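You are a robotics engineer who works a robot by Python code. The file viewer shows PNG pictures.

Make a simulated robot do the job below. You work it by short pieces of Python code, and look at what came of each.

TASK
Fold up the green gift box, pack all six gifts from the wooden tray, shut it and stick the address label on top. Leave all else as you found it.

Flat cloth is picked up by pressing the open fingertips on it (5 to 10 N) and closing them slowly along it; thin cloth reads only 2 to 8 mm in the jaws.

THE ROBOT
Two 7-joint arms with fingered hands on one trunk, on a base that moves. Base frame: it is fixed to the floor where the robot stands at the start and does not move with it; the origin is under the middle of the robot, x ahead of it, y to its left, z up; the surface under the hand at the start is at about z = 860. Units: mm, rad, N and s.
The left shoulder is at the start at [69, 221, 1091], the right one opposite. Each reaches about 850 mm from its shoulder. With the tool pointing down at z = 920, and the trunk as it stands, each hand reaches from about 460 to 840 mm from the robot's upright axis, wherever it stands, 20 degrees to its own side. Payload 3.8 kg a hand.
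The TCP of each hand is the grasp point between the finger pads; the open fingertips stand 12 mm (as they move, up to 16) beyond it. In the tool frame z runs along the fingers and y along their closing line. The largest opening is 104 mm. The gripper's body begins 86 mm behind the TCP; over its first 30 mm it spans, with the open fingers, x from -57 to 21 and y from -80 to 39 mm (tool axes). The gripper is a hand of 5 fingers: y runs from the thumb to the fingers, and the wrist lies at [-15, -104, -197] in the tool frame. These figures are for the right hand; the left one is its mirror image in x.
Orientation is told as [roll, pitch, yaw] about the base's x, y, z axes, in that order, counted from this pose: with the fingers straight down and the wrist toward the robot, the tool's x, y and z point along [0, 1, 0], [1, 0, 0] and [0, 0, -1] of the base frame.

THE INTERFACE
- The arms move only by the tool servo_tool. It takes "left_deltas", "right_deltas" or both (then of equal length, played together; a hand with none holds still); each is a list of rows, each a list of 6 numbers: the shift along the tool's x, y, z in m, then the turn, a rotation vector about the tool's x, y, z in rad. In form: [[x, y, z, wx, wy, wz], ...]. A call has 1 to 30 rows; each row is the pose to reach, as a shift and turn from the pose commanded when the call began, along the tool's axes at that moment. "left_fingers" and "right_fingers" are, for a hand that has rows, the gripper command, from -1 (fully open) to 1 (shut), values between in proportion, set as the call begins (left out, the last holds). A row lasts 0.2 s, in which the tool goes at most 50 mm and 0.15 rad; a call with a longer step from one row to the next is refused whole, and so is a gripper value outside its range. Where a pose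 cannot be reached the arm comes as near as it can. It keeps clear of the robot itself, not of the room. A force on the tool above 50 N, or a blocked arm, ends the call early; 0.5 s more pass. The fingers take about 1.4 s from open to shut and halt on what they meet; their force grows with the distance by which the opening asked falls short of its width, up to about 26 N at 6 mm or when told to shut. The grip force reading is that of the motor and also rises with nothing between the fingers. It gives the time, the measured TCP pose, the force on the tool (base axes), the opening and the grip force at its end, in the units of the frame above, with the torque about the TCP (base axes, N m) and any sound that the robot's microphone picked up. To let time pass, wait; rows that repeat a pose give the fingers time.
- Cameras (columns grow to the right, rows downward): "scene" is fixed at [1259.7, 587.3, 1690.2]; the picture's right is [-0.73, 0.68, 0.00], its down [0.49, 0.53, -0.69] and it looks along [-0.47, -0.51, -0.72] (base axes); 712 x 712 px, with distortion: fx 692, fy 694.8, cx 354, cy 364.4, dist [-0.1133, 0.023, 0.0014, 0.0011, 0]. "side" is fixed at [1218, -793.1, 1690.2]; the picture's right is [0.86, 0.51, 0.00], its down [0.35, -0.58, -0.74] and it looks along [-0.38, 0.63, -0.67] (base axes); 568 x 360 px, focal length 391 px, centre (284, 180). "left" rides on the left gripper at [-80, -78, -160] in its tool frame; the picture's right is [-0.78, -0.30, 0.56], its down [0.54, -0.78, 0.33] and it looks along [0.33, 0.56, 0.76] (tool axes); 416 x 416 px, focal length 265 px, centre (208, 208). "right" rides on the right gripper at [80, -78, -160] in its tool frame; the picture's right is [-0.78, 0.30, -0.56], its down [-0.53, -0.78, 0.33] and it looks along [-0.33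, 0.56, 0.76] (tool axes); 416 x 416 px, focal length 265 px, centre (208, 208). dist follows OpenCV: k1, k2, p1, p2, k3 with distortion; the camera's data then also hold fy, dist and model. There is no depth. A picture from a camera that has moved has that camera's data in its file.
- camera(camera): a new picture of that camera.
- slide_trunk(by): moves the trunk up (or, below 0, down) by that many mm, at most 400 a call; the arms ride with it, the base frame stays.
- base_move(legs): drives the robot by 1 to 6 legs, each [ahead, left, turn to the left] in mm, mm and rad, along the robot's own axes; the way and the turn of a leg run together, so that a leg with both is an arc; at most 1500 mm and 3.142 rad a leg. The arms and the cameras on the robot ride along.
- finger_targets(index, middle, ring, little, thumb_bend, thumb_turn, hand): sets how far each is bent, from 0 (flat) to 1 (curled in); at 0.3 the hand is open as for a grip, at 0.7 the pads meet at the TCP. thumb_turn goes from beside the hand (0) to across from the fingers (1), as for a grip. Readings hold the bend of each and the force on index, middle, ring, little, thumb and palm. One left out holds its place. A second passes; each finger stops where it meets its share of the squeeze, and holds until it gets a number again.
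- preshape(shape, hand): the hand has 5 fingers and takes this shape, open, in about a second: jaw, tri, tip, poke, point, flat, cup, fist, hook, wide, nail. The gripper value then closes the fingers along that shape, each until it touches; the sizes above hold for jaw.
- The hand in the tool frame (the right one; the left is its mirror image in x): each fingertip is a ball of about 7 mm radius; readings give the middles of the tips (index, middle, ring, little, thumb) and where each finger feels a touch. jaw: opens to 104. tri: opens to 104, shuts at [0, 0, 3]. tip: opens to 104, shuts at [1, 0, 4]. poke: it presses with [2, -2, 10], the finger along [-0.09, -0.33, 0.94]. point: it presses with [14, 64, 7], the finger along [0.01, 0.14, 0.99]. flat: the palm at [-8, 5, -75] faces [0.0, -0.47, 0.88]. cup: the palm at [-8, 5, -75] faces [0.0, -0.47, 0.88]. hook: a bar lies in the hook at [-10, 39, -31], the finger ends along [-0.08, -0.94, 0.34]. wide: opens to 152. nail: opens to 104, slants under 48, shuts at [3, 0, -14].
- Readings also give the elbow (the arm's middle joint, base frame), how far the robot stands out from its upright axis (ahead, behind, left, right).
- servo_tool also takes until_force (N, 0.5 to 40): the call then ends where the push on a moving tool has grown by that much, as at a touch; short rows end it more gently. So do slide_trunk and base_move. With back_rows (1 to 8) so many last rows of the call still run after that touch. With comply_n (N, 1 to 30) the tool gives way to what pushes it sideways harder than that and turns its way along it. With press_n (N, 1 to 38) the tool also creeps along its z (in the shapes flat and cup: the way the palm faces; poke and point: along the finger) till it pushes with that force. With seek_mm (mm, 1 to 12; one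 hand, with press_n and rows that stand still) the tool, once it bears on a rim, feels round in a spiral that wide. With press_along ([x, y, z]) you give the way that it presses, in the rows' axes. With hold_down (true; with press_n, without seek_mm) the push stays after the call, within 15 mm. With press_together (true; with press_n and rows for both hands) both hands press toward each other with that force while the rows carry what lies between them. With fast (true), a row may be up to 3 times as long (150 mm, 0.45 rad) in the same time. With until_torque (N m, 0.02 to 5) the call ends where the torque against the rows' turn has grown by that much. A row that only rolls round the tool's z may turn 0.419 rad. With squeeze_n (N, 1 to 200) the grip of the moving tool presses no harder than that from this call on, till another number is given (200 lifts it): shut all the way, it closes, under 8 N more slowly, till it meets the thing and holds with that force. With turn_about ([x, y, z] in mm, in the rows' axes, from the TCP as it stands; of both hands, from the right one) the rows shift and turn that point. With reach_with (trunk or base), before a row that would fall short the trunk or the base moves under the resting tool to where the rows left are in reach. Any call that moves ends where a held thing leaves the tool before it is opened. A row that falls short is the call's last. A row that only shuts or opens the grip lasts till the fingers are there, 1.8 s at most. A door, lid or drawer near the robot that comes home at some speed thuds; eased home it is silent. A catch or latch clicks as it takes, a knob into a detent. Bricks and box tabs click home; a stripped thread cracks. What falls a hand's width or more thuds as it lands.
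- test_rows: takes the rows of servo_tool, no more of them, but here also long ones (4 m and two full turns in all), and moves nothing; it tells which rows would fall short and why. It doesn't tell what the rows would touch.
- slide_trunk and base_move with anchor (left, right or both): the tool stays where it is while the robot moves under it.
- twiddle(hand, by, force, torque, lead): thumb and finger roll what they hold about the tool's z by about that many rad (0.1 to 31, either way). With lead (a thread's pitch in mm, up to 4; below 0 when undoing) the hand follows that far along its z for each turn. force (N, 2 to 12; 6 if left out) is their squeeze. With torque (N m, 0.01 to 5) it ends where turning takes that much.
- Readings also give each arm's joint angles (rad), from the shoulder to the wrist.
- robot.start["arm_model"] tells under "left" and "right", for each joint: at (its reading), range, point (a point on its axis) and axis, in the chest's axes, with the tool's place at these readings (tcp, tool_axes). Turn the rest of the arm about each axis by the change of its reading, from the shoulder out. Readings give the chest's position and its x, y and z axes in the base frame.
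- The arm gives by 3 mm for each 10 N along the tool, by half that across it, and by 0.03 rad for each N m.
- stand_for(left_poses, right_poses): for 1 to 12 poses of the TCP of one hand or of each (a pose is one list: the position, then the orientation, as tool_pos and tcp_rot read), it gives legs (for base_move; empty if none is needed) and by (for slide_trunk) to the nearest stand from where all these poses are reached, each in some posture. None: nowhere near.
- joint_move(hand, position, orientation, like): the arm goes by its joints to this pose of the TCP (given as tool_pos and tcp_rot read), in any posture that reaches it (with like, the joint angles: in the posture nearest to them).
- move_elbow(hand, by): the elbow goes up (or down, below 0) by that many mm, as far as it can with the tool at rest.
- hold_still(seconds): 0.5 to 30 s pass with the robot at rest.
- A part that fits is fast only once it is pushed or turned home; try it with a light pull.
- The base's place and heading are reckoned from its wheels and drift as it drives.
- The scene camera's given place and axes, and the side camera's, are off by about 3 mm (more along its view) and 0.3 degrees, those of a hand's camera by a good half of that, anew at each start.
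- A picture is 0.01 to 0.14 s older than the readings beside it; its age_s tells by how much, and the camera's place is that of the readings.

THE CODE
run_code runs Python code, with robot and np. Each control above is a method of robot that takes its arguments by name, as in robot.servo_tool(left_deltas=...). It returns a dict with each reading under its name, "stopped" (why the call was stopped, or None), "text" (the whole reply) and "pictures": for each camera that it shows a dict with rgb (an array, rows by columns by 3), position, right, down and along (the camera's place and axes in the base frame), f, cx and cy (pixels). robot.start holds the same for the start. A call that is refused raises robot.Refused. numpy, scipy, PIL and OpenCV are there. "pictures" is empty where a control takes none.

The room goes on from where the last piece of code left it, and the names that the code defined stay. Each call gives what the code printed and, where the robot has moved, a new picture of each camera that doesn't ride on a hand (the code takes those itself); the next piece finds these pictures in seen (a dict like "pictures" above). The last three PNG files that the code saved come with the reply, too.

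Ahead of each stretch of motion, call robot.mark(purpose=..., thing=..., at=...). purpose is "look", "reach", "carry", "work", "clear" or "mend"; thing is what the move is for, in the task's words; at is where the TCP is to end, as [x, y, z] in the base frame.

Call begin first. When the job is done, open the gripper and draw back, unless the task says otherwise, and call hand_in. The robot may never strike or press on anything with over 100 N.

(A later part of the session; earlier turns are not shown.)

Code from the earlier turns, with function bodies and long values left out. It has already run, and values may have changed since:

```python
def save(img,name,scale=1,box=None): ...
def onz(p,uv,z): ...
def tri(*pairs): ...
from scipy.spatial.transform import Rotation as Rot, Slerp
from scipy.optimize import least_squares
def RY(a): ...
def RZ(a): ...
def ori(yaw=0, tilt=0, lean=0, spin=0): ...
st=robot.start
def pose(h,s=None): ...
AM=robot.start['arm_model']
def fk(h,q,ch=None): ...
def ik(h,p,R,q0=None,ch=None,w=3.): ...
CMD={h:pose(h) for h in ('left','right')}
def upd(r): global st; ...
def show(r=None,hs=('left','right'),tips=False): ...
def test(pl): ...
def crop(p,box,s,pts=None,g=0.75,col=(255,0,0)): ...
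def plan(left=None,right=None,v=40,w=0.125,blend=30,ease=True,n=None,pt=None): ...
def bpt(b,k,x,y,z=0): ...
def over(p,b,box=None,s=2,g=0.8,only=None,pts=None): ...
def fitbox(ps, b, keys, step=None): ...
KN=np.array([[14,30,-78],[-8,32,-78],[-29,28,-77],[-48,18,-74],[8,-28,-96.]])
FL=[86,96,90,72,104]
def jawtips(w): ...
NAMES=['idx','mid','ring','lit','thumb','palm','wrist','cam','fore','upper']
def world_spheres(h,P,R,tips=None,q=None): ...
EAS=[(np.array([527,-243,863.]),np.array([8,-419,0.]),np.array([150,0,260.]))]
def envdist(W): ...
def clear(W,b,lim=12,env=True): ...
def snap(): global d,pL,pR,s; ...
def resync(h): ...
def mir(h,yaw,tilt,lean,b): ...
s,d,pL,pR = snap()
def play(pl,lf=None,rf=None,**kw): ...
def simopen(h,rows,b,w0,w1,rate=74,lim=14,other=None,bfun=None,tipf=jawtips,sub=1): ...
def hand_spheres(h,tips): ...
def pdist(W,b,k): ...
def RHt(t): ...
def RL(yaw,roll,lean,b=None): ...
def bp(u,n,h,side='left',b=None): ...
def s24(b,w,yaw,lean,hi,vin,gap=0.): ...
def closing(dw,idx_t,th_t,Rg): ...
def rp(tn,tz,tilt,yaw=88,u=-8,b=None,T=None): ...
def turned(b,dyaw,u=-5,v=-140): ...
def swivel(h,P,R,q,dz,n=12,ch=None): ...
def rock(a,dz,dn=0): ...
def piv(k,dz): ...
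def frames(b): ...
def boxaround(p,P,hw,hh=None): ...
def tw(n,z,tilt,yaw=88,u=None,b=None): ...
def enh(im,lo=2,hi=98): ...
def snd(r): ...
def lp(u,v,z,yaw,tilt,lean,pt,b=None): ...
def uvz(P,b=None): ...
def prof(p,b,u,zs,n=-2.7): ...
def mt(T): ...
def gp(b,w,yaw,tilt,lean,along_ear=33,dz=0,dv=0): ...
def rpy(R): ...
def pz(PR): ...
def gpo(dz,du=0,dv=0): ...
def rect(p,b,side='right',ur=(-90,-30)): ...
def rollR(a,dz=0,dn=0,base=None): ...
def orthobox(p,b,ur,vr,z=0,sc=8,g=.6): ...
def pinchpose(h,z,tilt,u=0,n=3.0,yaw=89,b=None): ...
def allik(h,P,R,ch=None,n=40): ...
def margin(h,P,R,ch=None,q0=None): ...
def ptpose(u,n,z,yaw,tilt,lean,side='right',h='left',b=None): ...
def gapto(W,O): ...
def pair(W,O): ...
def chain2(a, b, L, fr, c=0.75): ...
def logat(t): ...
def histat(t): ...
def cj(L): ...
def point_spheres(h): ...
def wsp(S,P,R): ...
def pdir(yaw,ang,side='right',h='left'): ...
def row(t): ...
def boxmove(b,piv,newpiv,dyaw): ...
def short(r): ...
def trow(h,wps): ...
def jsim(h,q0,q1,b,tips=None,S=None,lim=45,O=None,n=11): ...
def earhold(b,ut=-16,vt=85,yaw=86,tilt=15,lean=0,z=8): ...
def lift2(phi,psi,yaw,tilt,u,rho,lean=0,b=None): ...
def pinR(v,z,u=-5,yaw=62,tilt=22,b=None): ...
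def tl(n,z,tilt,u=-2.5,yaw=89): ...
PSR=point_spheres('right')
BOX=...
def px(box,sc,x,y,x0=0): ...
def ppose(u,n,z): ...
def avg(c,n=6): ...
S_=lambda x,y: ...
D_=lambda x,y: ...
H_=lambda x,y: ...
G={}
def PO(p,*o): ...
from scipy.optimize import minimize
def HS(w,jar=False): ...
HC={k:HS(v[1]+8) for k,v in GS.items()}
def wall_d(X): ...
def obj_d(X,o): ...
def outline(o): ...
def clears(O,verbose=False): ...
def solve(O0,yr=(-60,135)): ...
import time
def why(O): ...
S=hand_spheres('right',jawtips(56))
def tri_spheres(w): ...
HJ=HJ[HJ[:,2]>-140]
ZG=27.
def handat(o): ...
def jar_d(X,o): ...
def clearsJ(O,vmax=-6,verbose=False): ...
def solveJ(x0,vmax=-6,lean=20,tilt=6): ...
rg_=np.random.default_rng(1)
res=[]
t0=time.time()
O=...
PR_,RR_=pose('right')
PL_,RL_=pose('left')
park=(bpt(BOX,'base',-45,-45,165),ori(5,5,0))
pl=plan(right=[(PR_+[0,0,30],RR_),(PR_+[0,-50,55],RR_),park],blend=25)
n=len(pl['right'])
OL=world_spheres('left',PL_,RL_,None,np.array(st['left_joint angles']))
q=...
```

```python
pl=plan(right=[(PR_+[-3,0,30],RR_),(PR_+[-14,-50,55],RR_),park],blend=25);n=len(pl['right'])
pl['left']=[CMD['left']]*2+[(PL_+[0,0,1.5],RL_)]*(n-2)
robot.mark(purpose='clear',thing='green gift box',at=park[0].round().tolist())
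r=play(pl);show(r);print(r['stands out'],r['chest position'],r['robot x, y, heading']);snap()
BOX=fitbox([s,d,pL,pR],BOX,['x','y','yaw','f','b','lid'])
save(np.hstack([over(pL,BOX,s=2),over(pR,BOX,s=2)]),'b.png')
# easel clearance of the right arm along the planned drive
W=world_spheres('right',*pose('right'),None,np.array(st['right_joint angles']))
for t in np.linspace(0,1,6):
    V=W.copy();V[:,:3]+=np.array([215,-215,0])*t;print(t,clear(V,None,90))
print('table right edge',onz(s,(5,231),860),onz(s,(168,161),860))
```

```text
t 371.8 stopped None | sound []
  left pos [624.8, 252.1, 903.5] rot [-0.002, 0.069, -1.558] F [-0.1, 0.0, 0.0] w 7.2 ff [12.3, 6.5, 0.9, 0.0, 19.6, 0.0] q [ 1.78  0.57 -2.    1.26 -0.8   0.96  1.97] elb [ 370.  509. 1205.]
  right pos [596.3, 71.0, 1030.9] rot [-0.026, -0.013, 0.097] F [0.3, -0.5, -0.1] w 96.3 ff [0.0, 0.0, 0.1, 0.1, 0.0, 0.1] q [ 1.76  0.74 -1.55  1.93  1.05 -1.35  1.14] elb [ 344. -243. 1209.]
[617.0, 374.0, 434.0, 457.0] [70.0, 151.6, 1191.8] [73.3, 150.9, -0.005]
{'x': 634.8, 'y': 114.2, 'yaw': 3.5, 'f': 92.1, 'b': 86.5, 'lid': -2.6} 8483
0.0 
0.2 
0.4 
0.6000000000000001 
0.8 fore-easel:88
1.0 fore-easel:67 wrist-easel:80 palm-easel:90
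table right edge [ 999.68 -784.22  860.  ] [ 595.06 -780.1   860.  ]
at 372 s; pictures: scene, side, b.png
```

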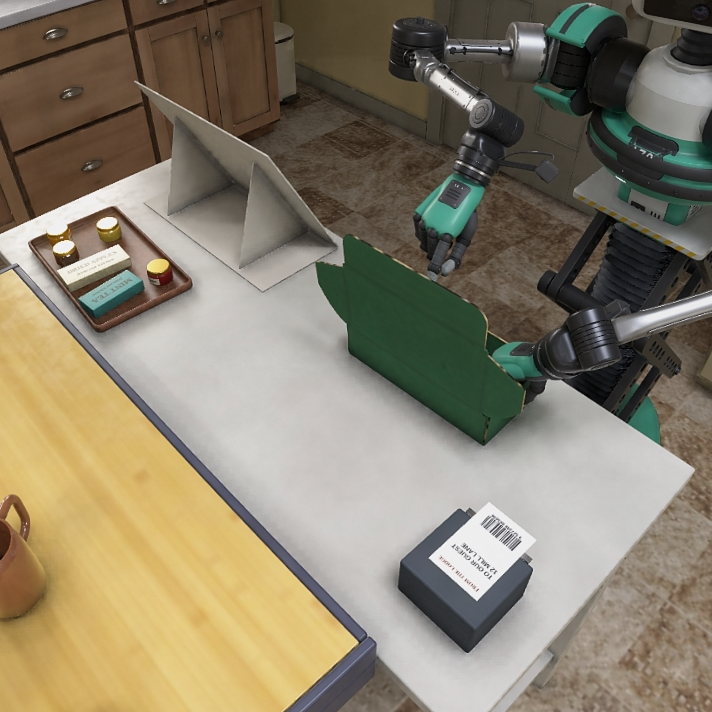

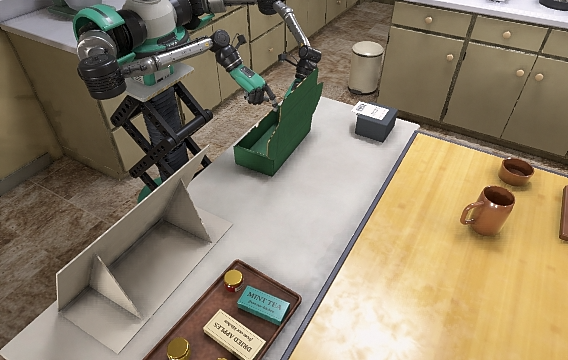

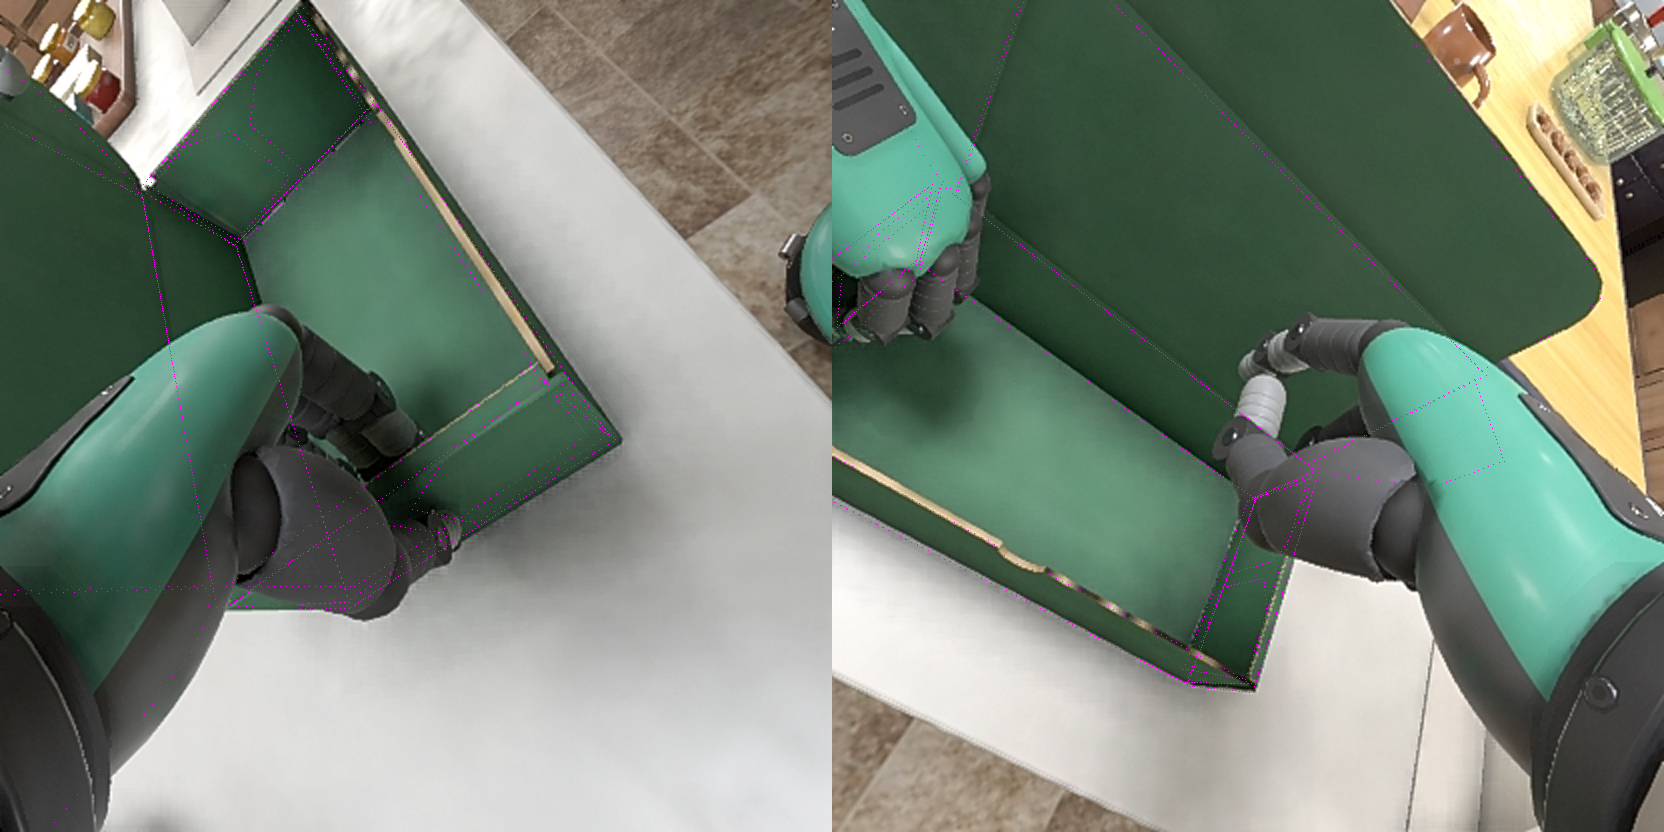

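```python
robot.mark(purpose='carry',thing='green gift box',at=[840,37,903])
r=upd(robot.base_move(legs=[[213,-215,0]]));show(r);print(r['stands out'],r['chest position'],r['robot x, y, heading']);print(resync('left'),resync('right'));snap()
BOX=fitbox([s,d],dict(BOX,x=848,y=-101,f=89,b=85,lid=-1),['x','y','yaw','lid'])
Bh=fitbox([pL,pR],BOX,['x','y','yaw','lid'])
save(np.hstack([over(pL,Bh,s=2),over(pR,Bh,s=2)]),'b.png')
```

```text
t 374.4 stopped None | sound []
  left pos [838.1, 43.8, 904.1] rot [-0.005, 0.07, -1.553] F [0.2, 0.5, -0.2] w 7.2 ff [12.7, 6.2, 0.6, 0.0, 19.6, 0.0] q [ 1.78  0.57 -2.    1.26 -0.8   0.96  1.97] elb [ 581.  296. 1204.]
  right pos [810.0, -138.3, 1031.5] rot [-0.029, -0.014, 0.102] F [0.4, 0.9, 0.7] w 96.3 ff [0.0, 0.0, 0.0, 0.1, 0.0, 0.0] q [ 1.76  0.74 -1.55  1.93  1.05 -1.35  1.15] elb [ 558. -457. 1210.]
[617.0, 345.0, 434.0, 456.0] [282.6, -59.0, 1191.3] [283.5, -64.2, -0.002]
[ 0.6 -0.6 -0.5] [ 0.7 -1.5 -0.9]
{'x': 848.9, 'y': -95.0, 'yaw': 4.5, 'lid': -0.6} 1455
{'x': 848.8, 'y': -93.6, 'yaw': 4.1, 'lid': -0.1} 5980
at 374 s; pictures: scene, side, b.png
```

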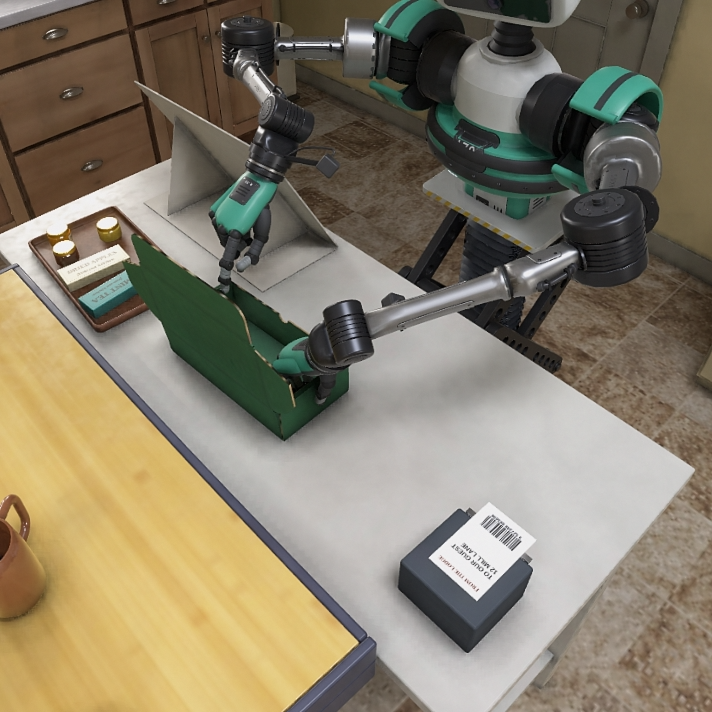

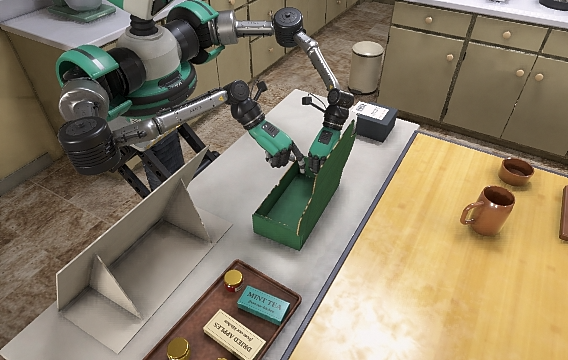

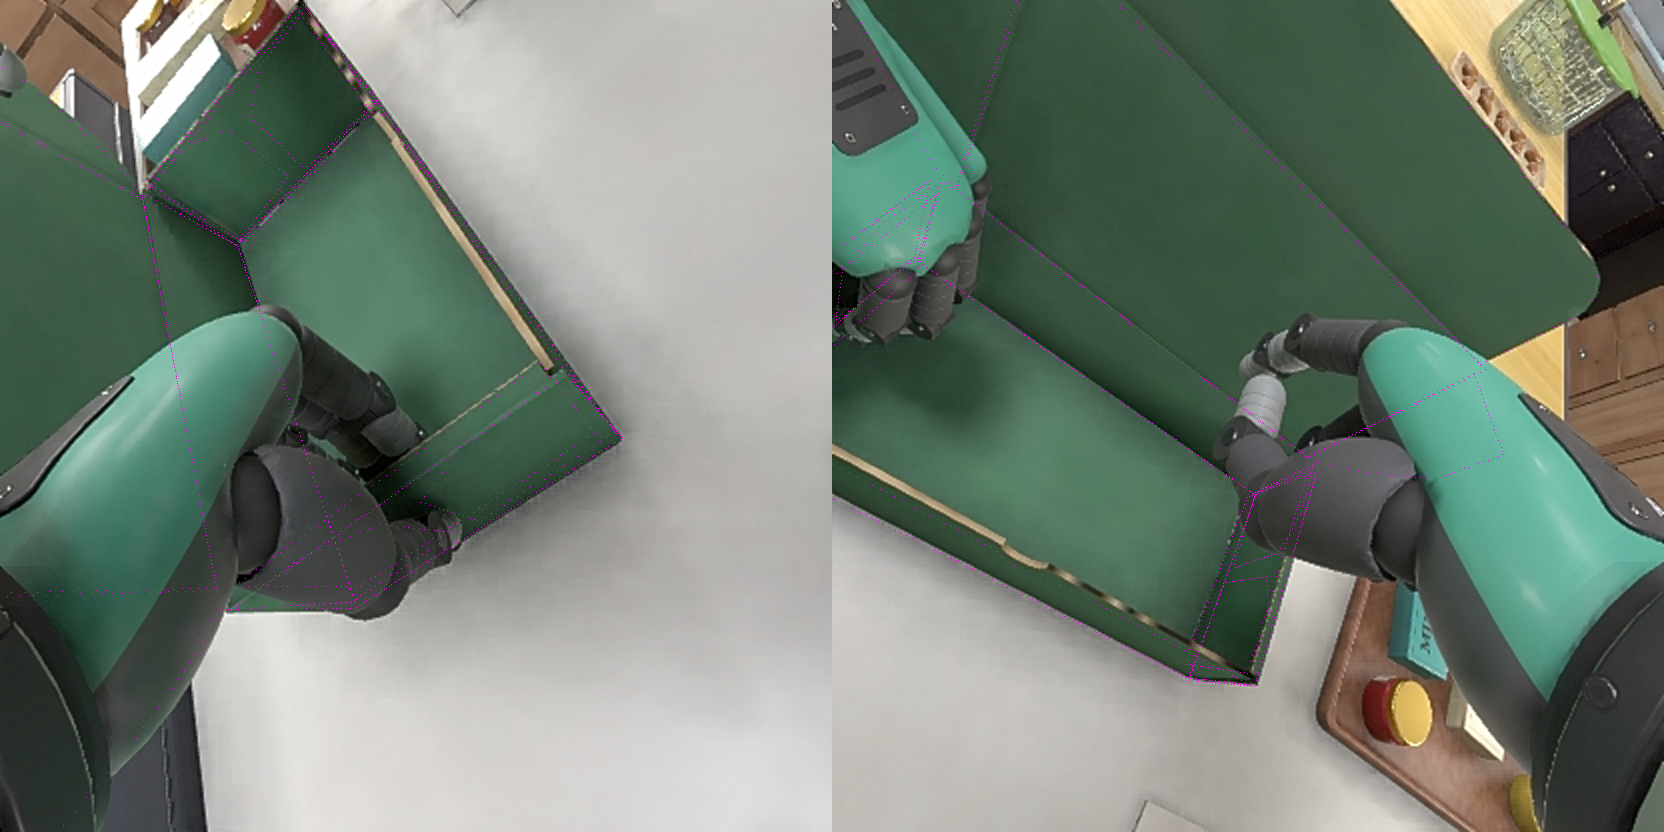

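```python
BOX.update(x=848.9,y=-94.5,yaw=4.3,lid=-.5)
GIFT={'red':(841,-403),'green':(844.5,-597),'brown':(945,-586),'amber':(929,-652),'mint':(936.5,-418.5),'app':(922.6,-511.3)}
def chest_at(x,y,h,head=0):
    dx,pit=np.interp(h,[0,100,194],[-3,-38,-72]),np.interp(h,[0,100,194],[5.6,0,-4])
    return np.array([x,y,1191+h])+RZ(head)@[dx,0,0],RZ(head)@RY(pit)
def armW(h,q,ch,tips=None):
    P,R,pt=fk(h,q,ch);S=hand_spheres(h,jawtips(70) if tips is None else tips);W=S.copy();W[:,:3]=S[:,:3]@R.T+P
    E=[(*(pt[5]*(1-t)+pt[3]*t),42 if t<.15 else (55 if t>.88 else 30),8) for t in np.linspace(0,1,25)]+[(*(pt[1]*(1-t)+pt[3]*t),45,9) for t in np.linspace(0.3,1,12)]
    return np.vstack([W,E]),pt
def ik_elb(h,P,R,ch,q0,dz):
    # posture with the elbow dz above the shoulder-wrist line
    rg=np.array(AM[h]['range'])
    def f(q):
        a,b_,pt=fk(h,q,ch);t=np.linalg.norm(pt[3]-pt[1])/(np.linalg.norm(pt[3]-pt[1])+np.linalg.norm(pt[5]-pt[3]))
        return np.r_[a-P,200*Rot.from_matrix(b_@R.T).as_rotvec(),.05*(pt[3][2]-(pt[1][2]*(1-t)+pt[5][2]*t)-dz),.05*(q-q0)]
    r=least_squares(f,np.clip(q0,rg[:,0]+.05,rg[:,1]-.05),bounds=(rg[:,0]+.03,rg[:,1]-.03),max_nfev=80);return r.x,np.linalg.norm(f(r.x)[:3])
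qR=np.array(st['right_joint angles'])
def ev(P,R,ch,dz=0):
    q,e=ik_elb('right',P,R,ch,qR,dz);W,pt=armW('right',q,ch);return round(e),round(float((envdist(W)['easel']-W[:,3]).min())),round(float(q[3]),2),int(np.linalg.norm(pt[5]-pt[1]))
for h_,bx,by in((100,360,-215),(150,385,-215),(194,405,-215),(150,385,-170)):
    ch=chest_at(bx,by,h_);print(h_,bx,by)
    for g,ys in(('red',(90,-60,120)),('green',(90,-60,-90)),('brown',(0,-45,30)),('amber',(0,-45,-70))):
        print('  ',g,[(y_,ev(np.array([*GIFT[g],897.]),ori(y_),ch)) for y_ in ys])
    for g,y0 in(('mint',6.3),('app',-4)):print('  ',g,[(y_,ev(np.array([*GIFT[g],882.])+[-10,0,0],ori(y0+y_,0,l),ch)) for y_,l in((-90,0),(-90,-10),(90,0),(90,10))])
    print('   place',[ev(bpt(BOX,'base',u,v,z),mir('right',y_,0,0,BOX),ch) for u,v,z,y_ in((0,55,15,0),(-29,-85,30,53),(22,-97,30,41),(-23,-32,30,-29),(30,-32,30,-50))])
```

```text
100 360 -215
   red [(90, (0, 0, 1.26, 536)), (-60, (0, -8, 1.61, 473)), (120, (0, 14, 0.93, 581))]
   green [(90, (0, -3, 0.76, 597)), (-60, (0, -23, 1.63, 468)), (-90, (0, -7, 1.41, 510))]
   brown [(0, (0, -8, 1.21, 543)), (-45, (0, 1, 1.21, 543)), (30, (0, -3, 0.95, 579))]
   amber [(0, (0, -13, 1.15, 553)), (-45, (0, -7, 1.21, 543)), (-70, (0, 4, 1.04, 567))]
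   mint [(-90, (0, 7, 0.83, 590)), (-90, (0, 6, 0.19, 622)), (90, (5, 7, 0.19, 622)), (90, (20, 9, 0.19, 622))]
   app [(-90, (0, 10, 0.9, 583)), (-90, (0, 5, 0.49, 616)), (90, (1, 11, 0.19, 622)), (90, (15, 12, 0.19, 622))]
   place [(0, -8, 0.98, 575), (0, -4, 1.51, 492), (0, 6, 1.35, 521), (0, -12, 1.25, 536), (0, 11, 0.6, 609)]
150 385 -215
   red [(90, (0, 15, 1.16, 551)), (-60, (0, 3, 1.52, 491)), (120, (0, 33, 0.8, 594))]
   green [(90, (0, 14, 0.58, 610)), (-60, (0, -15, 1.54, 486)), (-90, (0, 7, 1.32, 526))]
   brown [(0, (0, 5, 1.11, 558)), (-45, (0, 15, 1.11, 557)), (30, (0, 13, 0.81, 592))]
   amber [(0, (0, -3, 1.04, 568)), (-45, (0, 7, 1.11, 558)), (-70, (0, 21, 0.93, 581))]
   mint [(-90, (0, 30, 0.67, 605)), (-90, (6, 33, 0.19, 622)), (90, (11, 34, 0.19, 622)), (90, (25, 37, 0.19, 622))]
   app [(-90, (0, 28, 0.75, 598)), (-90, (3, 30, 0.19, 622)), (90, (7, 30, 0.19, 622)), (90, (21, 35, 0.19, 622))]
   place [(0, 12, 0.82, 592), (0, 8, 1.41, 510), (0, 20, 1.25, 538), (0, 0, 1.14, 553), (5, 20, 0.51, 614)]
194 405 -215
   red [(90, (0, 28, 1.02, 570)), (-60, (0, 11, 1.4, 512)), (120, (0, 49, 0.58, 611))]
   green [(90, (2, 34, 0.19, 622)), (-60, (0, -7, 1.43, 507)), (-90, (0, 17, 1.2, 546))]
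   brown [(0, (0, 17, 0.97, 576)), (-45, (0, 29, 0.97, 576)), (30, (0, 28, 0.6, 610))]
   amber [(0, (0, 9, 0.88, 586)), (-45, (0, 19, 0.97, 576)), (-70, (0, 36, 0.75, 598))]
   mint [(-90, (0, 42, 0.19, 622)), (-90, (14, 49, 0.19, 622)), (90, (19, 53, 0.19, 622)), (90, (33, 59, 0.19, 622))]
   app [(-90, (0, 43, 0.48, 616)), (-90, (11, 51, 0.19, 622)), (90, (15, 44, 0.19, 622)), (90, (29, 50, 0.19, 622))]
   place [(0, 34, 0.58, 611), (0, 16, 1.29, 531), (0, 29, 1.12, 557), (0, 13, 0.99, 573), (12, 33, 0.46, 617)]
150 385 -170
   red [(90, (0, 13, 1.1, 559)), (-60, (0, -2, 1.56, 482)), (120, (0, 32, 0.74, 599))]
   green [(90, (4, 22, 0.19, 622)), (-60, (0, -16, 1.49, 495)), (-90, (0, 4, 1.28, 533))]
   brown [(0, (0, 5, 1.0, 573)), (-45, (0, 14, 1.05, 566)), (30, (0, 15, 0.59, 610))]
   amber [(0, (0, -1, 0.86, 588)), (-45, (0, 6, 1.0, 572)), (-70, (0, 20, 0.82, 592))]
   mint [(-90, (0, 30, 0.76, 598)), (-90, (3, 31, 0.19, 622)), (90, (14, 36, 0.19, 622)), (90, (28, 38, 0.19, 622))]
   app [(-90, (0, 27, 0.76, 597)), (-90, (3, 30, 0.19, 622)), (90, (13, 29, 0.19, 622)), (90, (27, 35, 0.19, 622))]
   place [(0, 8, 1.06, 564), (0, 3, 1.48, 498), (0, 16, 1.32, 526), (0, 1, 1.31, 527), (0, 28, 0.76, 597)]
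at 374 s; pictures: none, as the robot has not moved
```

```python
PL_,RL_=pose('left')
rowsL=[(PL_+[0,-.5,.5],RL_),(PL_+[0,-1,3],RL_)]
old=CMD['left'];CMD['left']=rowsL[-1]
rowsL+=plan(left=[(PL_+[-6,0,62],mir('left',88,2,0,BOX)),(np.array([740,170,1000.]),mir('left',65,10,0,BOX)),(np.array([690,290,1000.]),mir('left',55,10,0,BOX))],blend=25)['left'];CMD['left']=old
q=simopen('left',rowsL,BOX,8,60,lim=20,other=wsp(PSR,*pose('right')));print(trow('left',rowsL))
```

```text
1 w23 [838.  43. 905.] ik 0.0 0.0 m 0.53 [ 1.78  0.56 -2.    1.25 -0.8   0.96  1.96] gap 118 | idx-il:3 mid-il:4 ring-il:6 thumb-ol:9 lit-il:10 idx-fl:11 thumb-fl:11 idx-ol:12 mid-bl:12
2 w38 [838.  43. 907.] ik 0.0 0.0 m 0.53 [ 1.79  0.56 -2.    1.26 -0.8   0.97  1.97] gap 117 | idx-il:11 mid-il:12 ring-il:14 thumb-ol:15 lit-il:17 thumb-bl:18 thumb-fl:18 idx-fl:19 mid-bl:20
3 w52 [836.  43. 924.] ik 0.0 0.0 m 0.54 [ 1.81  0.6  -1.99  1.3  -0.78  0.96  1.99] gap 113 | idx-il:18 mid-il:18
4 w60 [832.  45. 954.] ik 0.0 0.0 m 0.56 [ 1.86  0.67 -1.98  1.38 -0.77  0.94  2.05] gap 103 | 
5 w60 [814.  69. 973.] ik 0.0 0.0 m 0.54 [ 1.93  0.83 -2.    1.55 -0.79  0.87  2.14] gap 117 | 
6 w60 [793.  98. 981.] ik 0.0 0.0 m 0.5 [ 1.99  0.99 -2.03  1.7  -0.84  0.81  2.22] gap 143 | 
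7 w60 [771. 127. 988.] ik 0.0 0.0 m 0.47 [ 2.05  1.15 -2.07  1.83 -0.91  0.78  2.3 ] gap 173 | 
8 w60 [750. 156. 996.] ik 0.0 0.0 m 0.45 [ 2.09  1.32 -2.08  1.94 -0.98  0.78  2.37] gap 194 | 
9 w60 [ 733.  188. 1000.] ik 0.0 0.0 m 0.46 [ 2.12  1.47 -2.08  2.   -1.04  0.82  2.41] gap 220 | 
10 w60 [ 718.  222. 1000.] ik 0.0 0.0 m 0.46 [ 2.13  1.59 -2.06  2.02 -1.07  0.88  2.39] gap 251 | 
11 w60 [ 704.  256. 1000.] ik 0.0 0.0 m 0.45 [ 2.14  1.71 -2.04  2.03 -1.09  0.95  2.37] gap 284 | 
12 w60 [ 694.  280. 1000.] ik 0.0 0.0 m 0.46 [ 2.14  1.78 -2.02  2.02 -1.1   0.99  2.35] gap 307 | 
13 w60 [ 690.  290. 1000.] ik 0.0 0.0 m 0.46 [ 2.14  1.81 -2.01  2.02 -1.1   1.01  2.34] gap 317 | 
every row is in reach
at 374 s; pictures: scene, side
```

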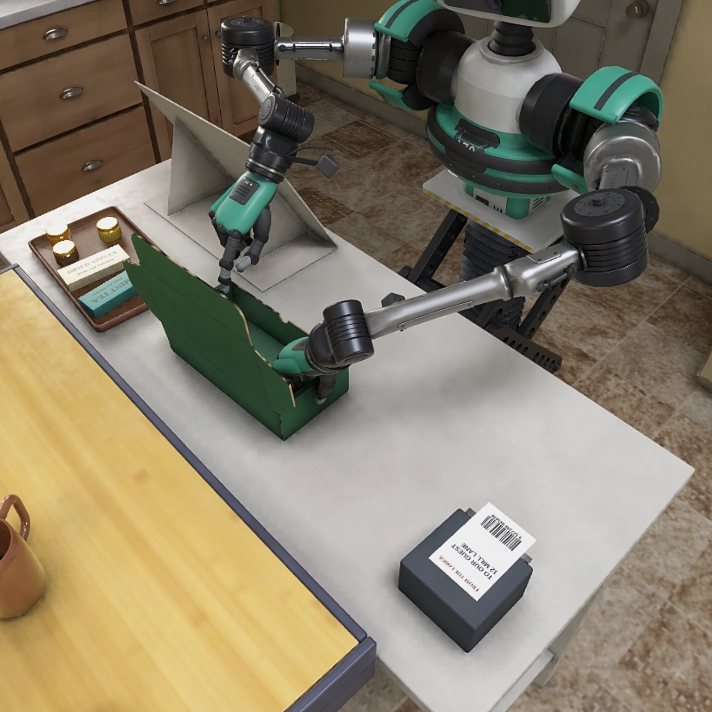

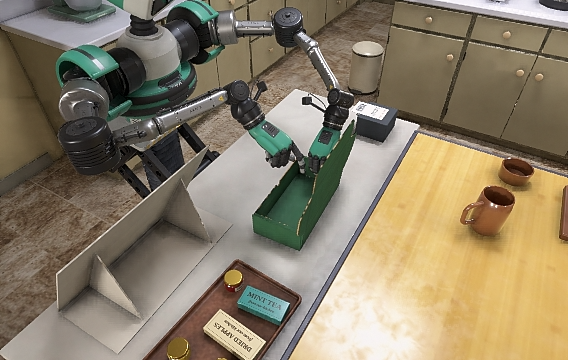

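```python
robot.mark(purpose='clear',thing='green gift box',at=[690,290,1000])
r=play({'left':rowsL},lf=-.1);show(r,hs=('left',))
robot.mark(purpose='reach',thing='gifts in the wooden tray',at=[810,-138,1210])
r=upd(robot.slide_trunk(by=180));show(r);print(r['stands out'],r['chest position'],r['chest axes'],r['trunk travel left (down, up)']);print(resync('left'),resync('right'));snap()
BOX=fitbox([s,d],BOX,['x','y','yaw','lid'])
save(crop(d,(70,0,270,240),5,g=.55),'b.png');save(crop(s,(400,100,620,400),4,g=.55),'a.png');save(np.hstack([over(pL,BOX,s=2),over(pR,BOX,s=2)]),'c.png')
```

```text
t 377.5 stopped None | sound []
  left pos [690.0, 290.2, 1000.5] rot [0.003, -0.173, -0.89] F [-0.3, 0.2, 0.1] w 56.6 ff [0.0, 0.0, 0.0, 0.1, 0.1, 0.0] q [ 2.18  1.82 -2.04  2.02 -1.12  1.02  2.34] elb [ 287.  451. 1150.]
t 380.2 stopped None | sound []
  left pos [690.0, 289.1, 1178.0] rot [0.002, -0.171, -0.881] F [-0.3, 1.0, 0.2] w 56.6 ff [0.0, 0.0, 0.0, 0.0, 0.1, 0.0] q [ 1.08  1.7  -1.17  1.94 -0.93  0.86  2.24] elb [ 291.  456. 1387.]
  right pos [810.4, -138.1, 1208.0] rot [-0.026, -0.01, 0.102] F [-0.1, 0.3, -0.2] w 96.3 ff [0.0, 0.1, 0.0, 0.0, 0.0, 0.0] q [ 1.19  0.58 -1.02  1.82  0.77 -1.58  0.88] elb [ 543. -420. 1288.]
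[596.0, 345.0, 574.0, 436.0] [254.5, -61.0, 1370.9] [[1.0, 0.0016, -0.0012], [-0.0016, 1.0, -0.0001], [0.0012, 0.0001, 1.0]] [-443.0, 13.0]
[-0.6  0.2  1.7] [ 0.1 -1.6  2.7]
{'x': 850.2, 'y': -95.5, 'yaw': 4.3, 'lid': -0.6} 1389
at 380 s; pictures: scene, side, b.png, a.png, c.png
```

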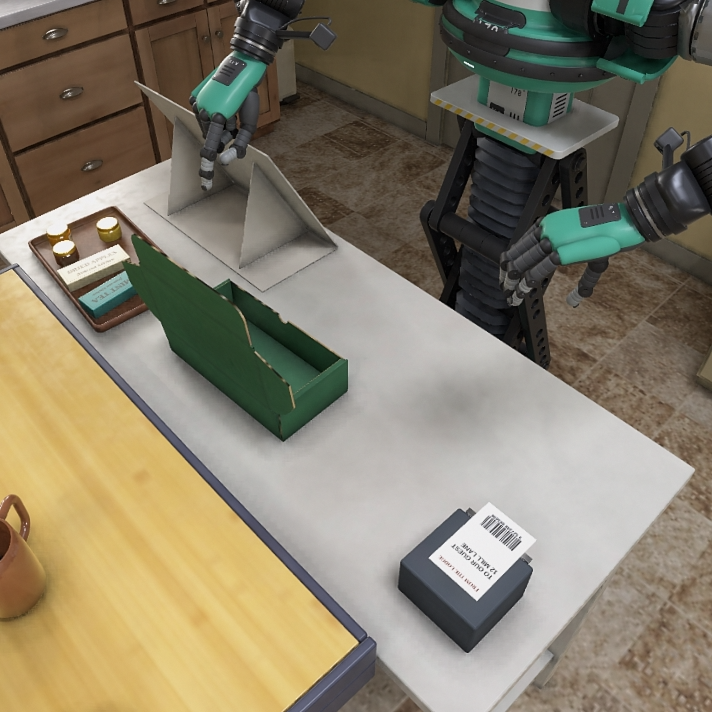

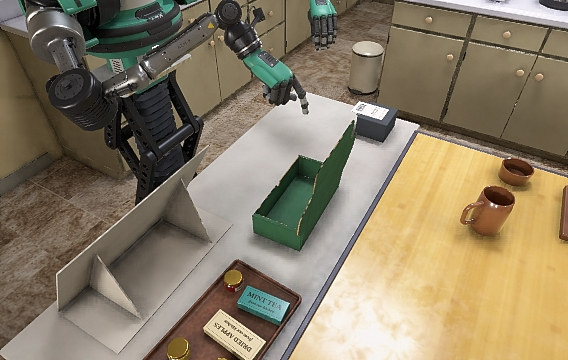

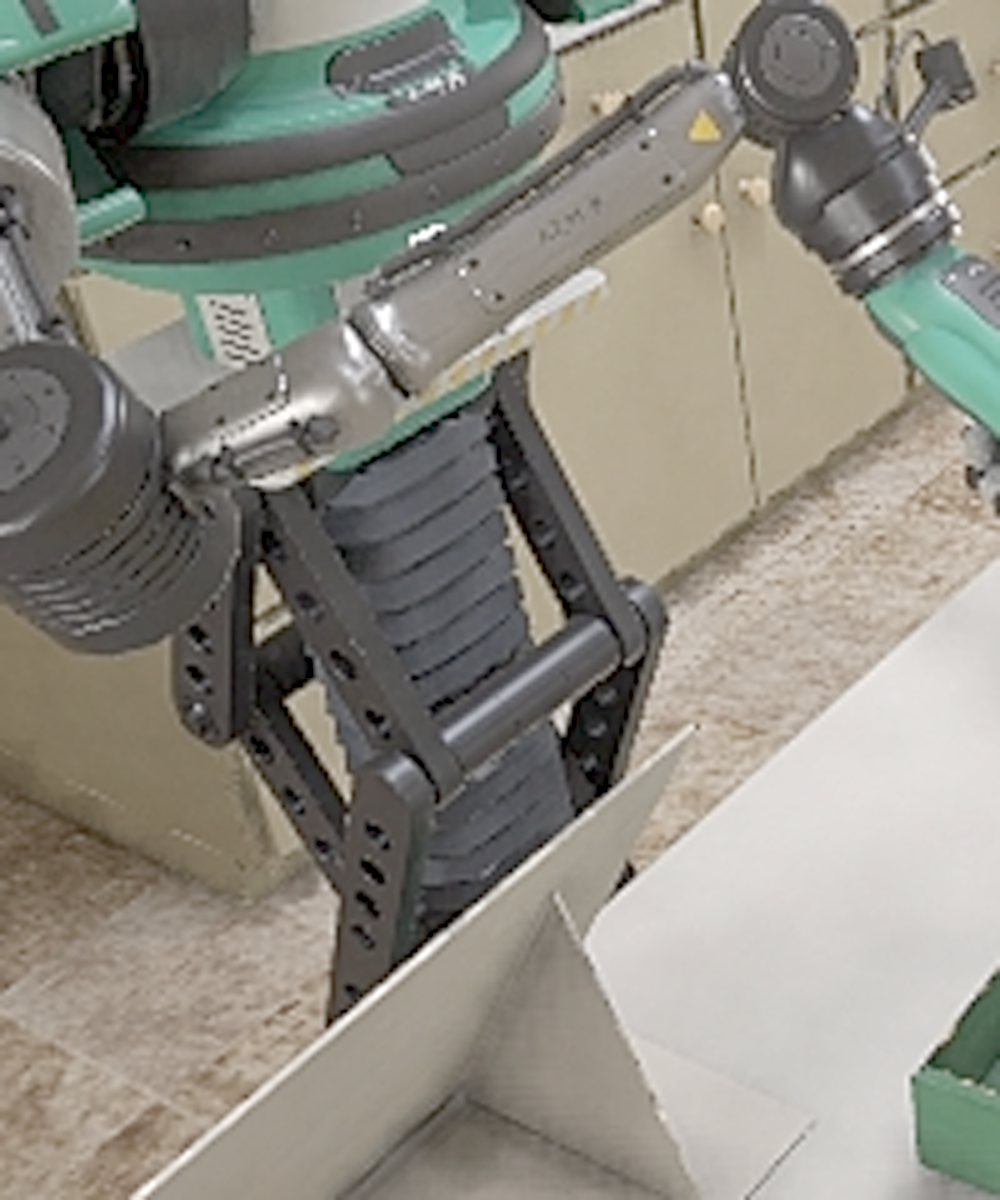

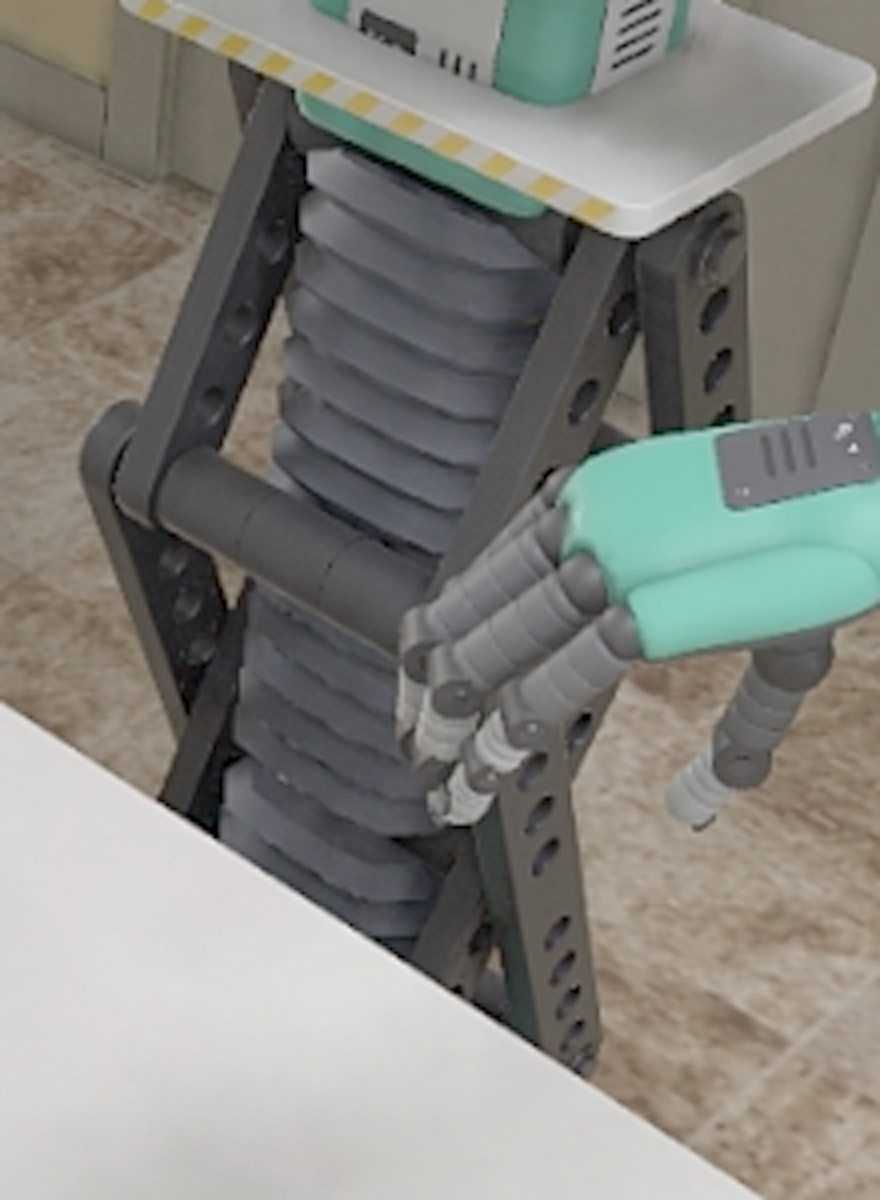

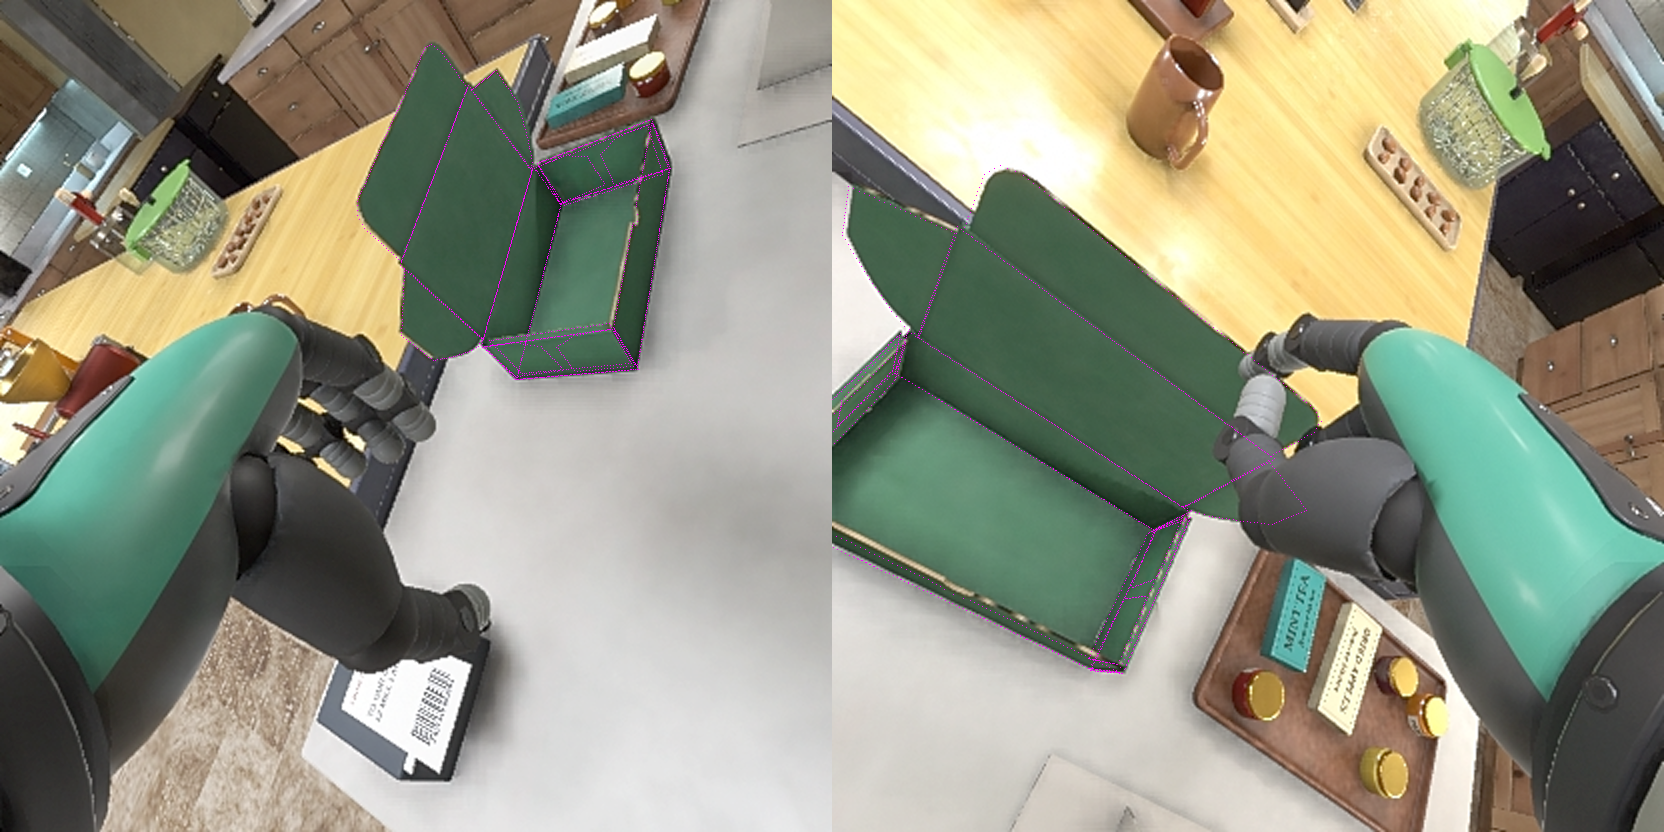

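```python
b1=(400,100,620,400);b2=(70,0,270,240)
print('knee R',tri((s,px(b1,4,108,440)),(d,px(b2,5,392,782))),'bar R',tri((s,px(b1,4,172,487)),(d,px(b2,5,450,750))))
print('plate FL',tri((s,px(b1,4,628,212)),(d,px(b2,5,600,272))))
print('easel top L',tri((s,(257,158)),(d,px(b2,5,696,722))) )
E=EAS[0];c_=np.array([E[0],E[0]+E[1],E[0]+E[2],E[0]+E[1]+E[2]])
save(np.hstack([crop(s,(120,60,360,300),3,pts=c_),crop(d,(0,120,240,360),3,pts=c_)]),'a.png')
bR=(170,260,330,416);save(crop(pR,bR,8,pts=np.array([G[k] for k in G]),g=.8),'b.png')
print(fk('right',np.array(st['right_joint angles']))[2].round())
```

```text
knee R (array([ 348. , -183.3,  904.2]), [2.8, 2.8]) bar R (array([ 351.6, -136.7,  900.8]), [2.3, 2.3])
plate FL (array([ 346.5,   75.6, 1141.6]), [3.6, 3.6])
easel top L (array([ 691.8, -253.1, 1128. ]), [6.6, 6.6])
[[ 294. -213. 1371.]
 [ 295. -282. 1371.]
 [ 362. -330. 1344.]
 [ 539. -421. 1289.]
 [ 610. -345. 1321.]
 [ 704. -161. 1405.]
 [ 738. -159. 1361.]]
at 380 s; pictures: a.png, b.png
```

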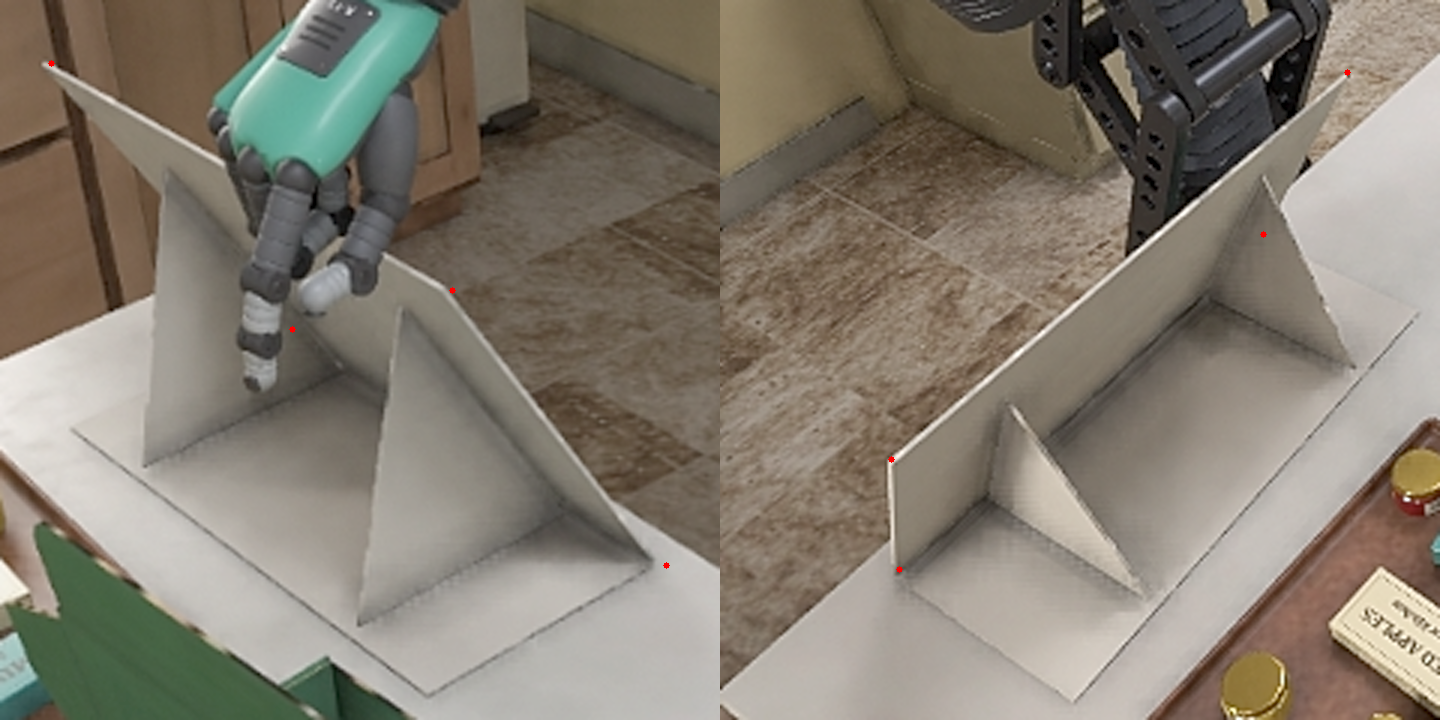

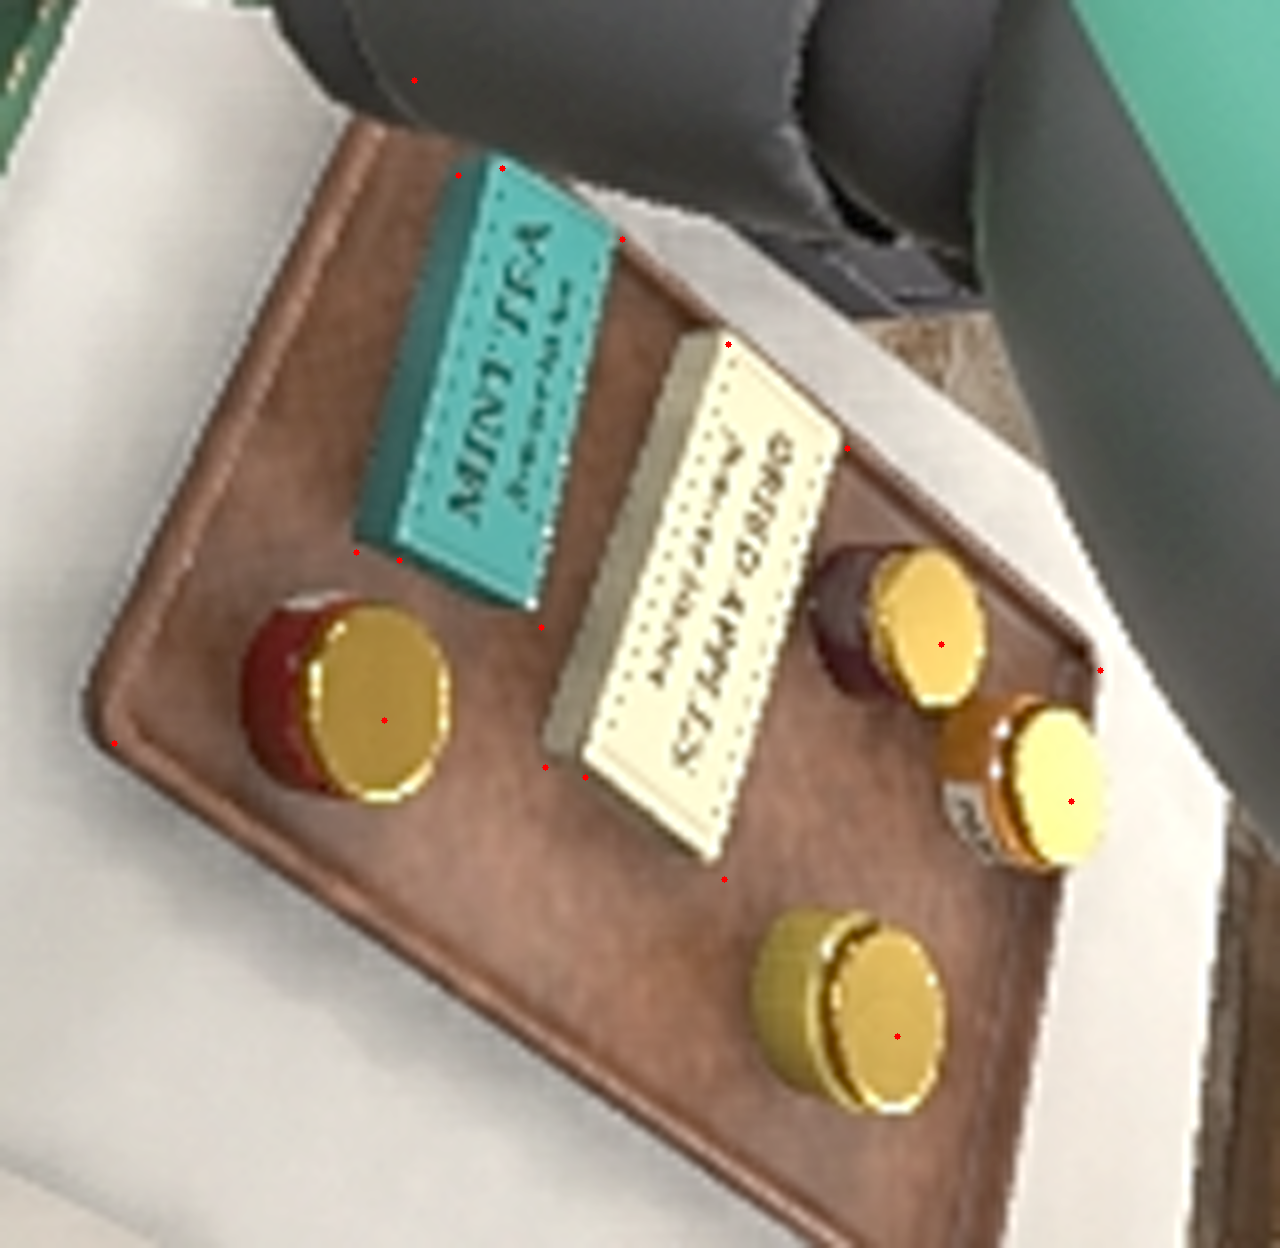

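```python
W=world_spheres('right',*pose('right'),None,np.array(st['right_joint angles']));WL=world_spheres('left',*pose('left'),None,np.array(st['left_joint angles']))
for t in(0,.5,1):
    V=W.copy();V[:,:3]+=np.array([100,-130,0])*t;U=WL.copy();U[:,:3]+=np.array([100,-130,0])*t;print(t,clear(V,BOX,90),'|',clear(U,BOX,90))
robot.mark(purpose='reach',thing='gifts in the wooden tray',at=[910,-268,1208])
r=upd(robot.base_move(legs=[[100,-130,0]]));show(r);print(r['chest position'],r['robot x, y, heading'])
r=upd(robot.preshape(shape='tri',hand='right'));print(r['right_fingertips'],r['right_bend'],r['right_grip_width']);print(resync('left'),resync('right'));snap()
save(np.hstack([over(pL,BOX,s=2),over(pR,BOX,s=2,pts=np.array([G[k] for k in G]))]),'c.png')
```

```text
0  | 
0.5 idx-tuck:77 | 
1 idx-tuck:86 | 
t 385.0 stopped stopped in leg 1: the robot was blocked (the scanner: something stands in the base's way); the commanded pose is now the measured one | sound []
  left pos [745.9, 216.5, 1180.0] rot [0.004, -0.173, -0.881] F [0.3, 0.1, 0.0] w 56.6 ff [0.0, 0.0, 0.0, 0.0, 0.0, 0.0] q [ 1.08  1.7  -1.16  1.94 -0.93  0.86  2.25] elb [ 344.  380. 1389.]
  right pos [865.7, -212.5, 1210.0] rot [-0.026, -0.014, 0.102] F [0.5, 0.6, 0.8] w 96.3 ff [0.0, 0.1, 0.1, 0.1, 0.0, 0.1] q [ 1.19  0.58 -1.02  1.82  0.77 -1.58  0.88] elb [ 596. -492. 1291.]
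[311.4, -132.7, 1372.2] [341.3, -136.3, -0.0]
[[8.6, 55.5, 3.7], [-9.3, 50.5, 4.9], [-25.1, -7.1, -55.7], [-35.8, -8.9, -63.7], [1.8, -53.5, 3.2]] [0.32, 0.36, 0.95, 0.97, 0.32, 0.96] 95.4
[-1.1 -0.2 -0.2] [ 0.3 -0.2  1.1]
at 386 s; pictures: scene, side, c.png
```

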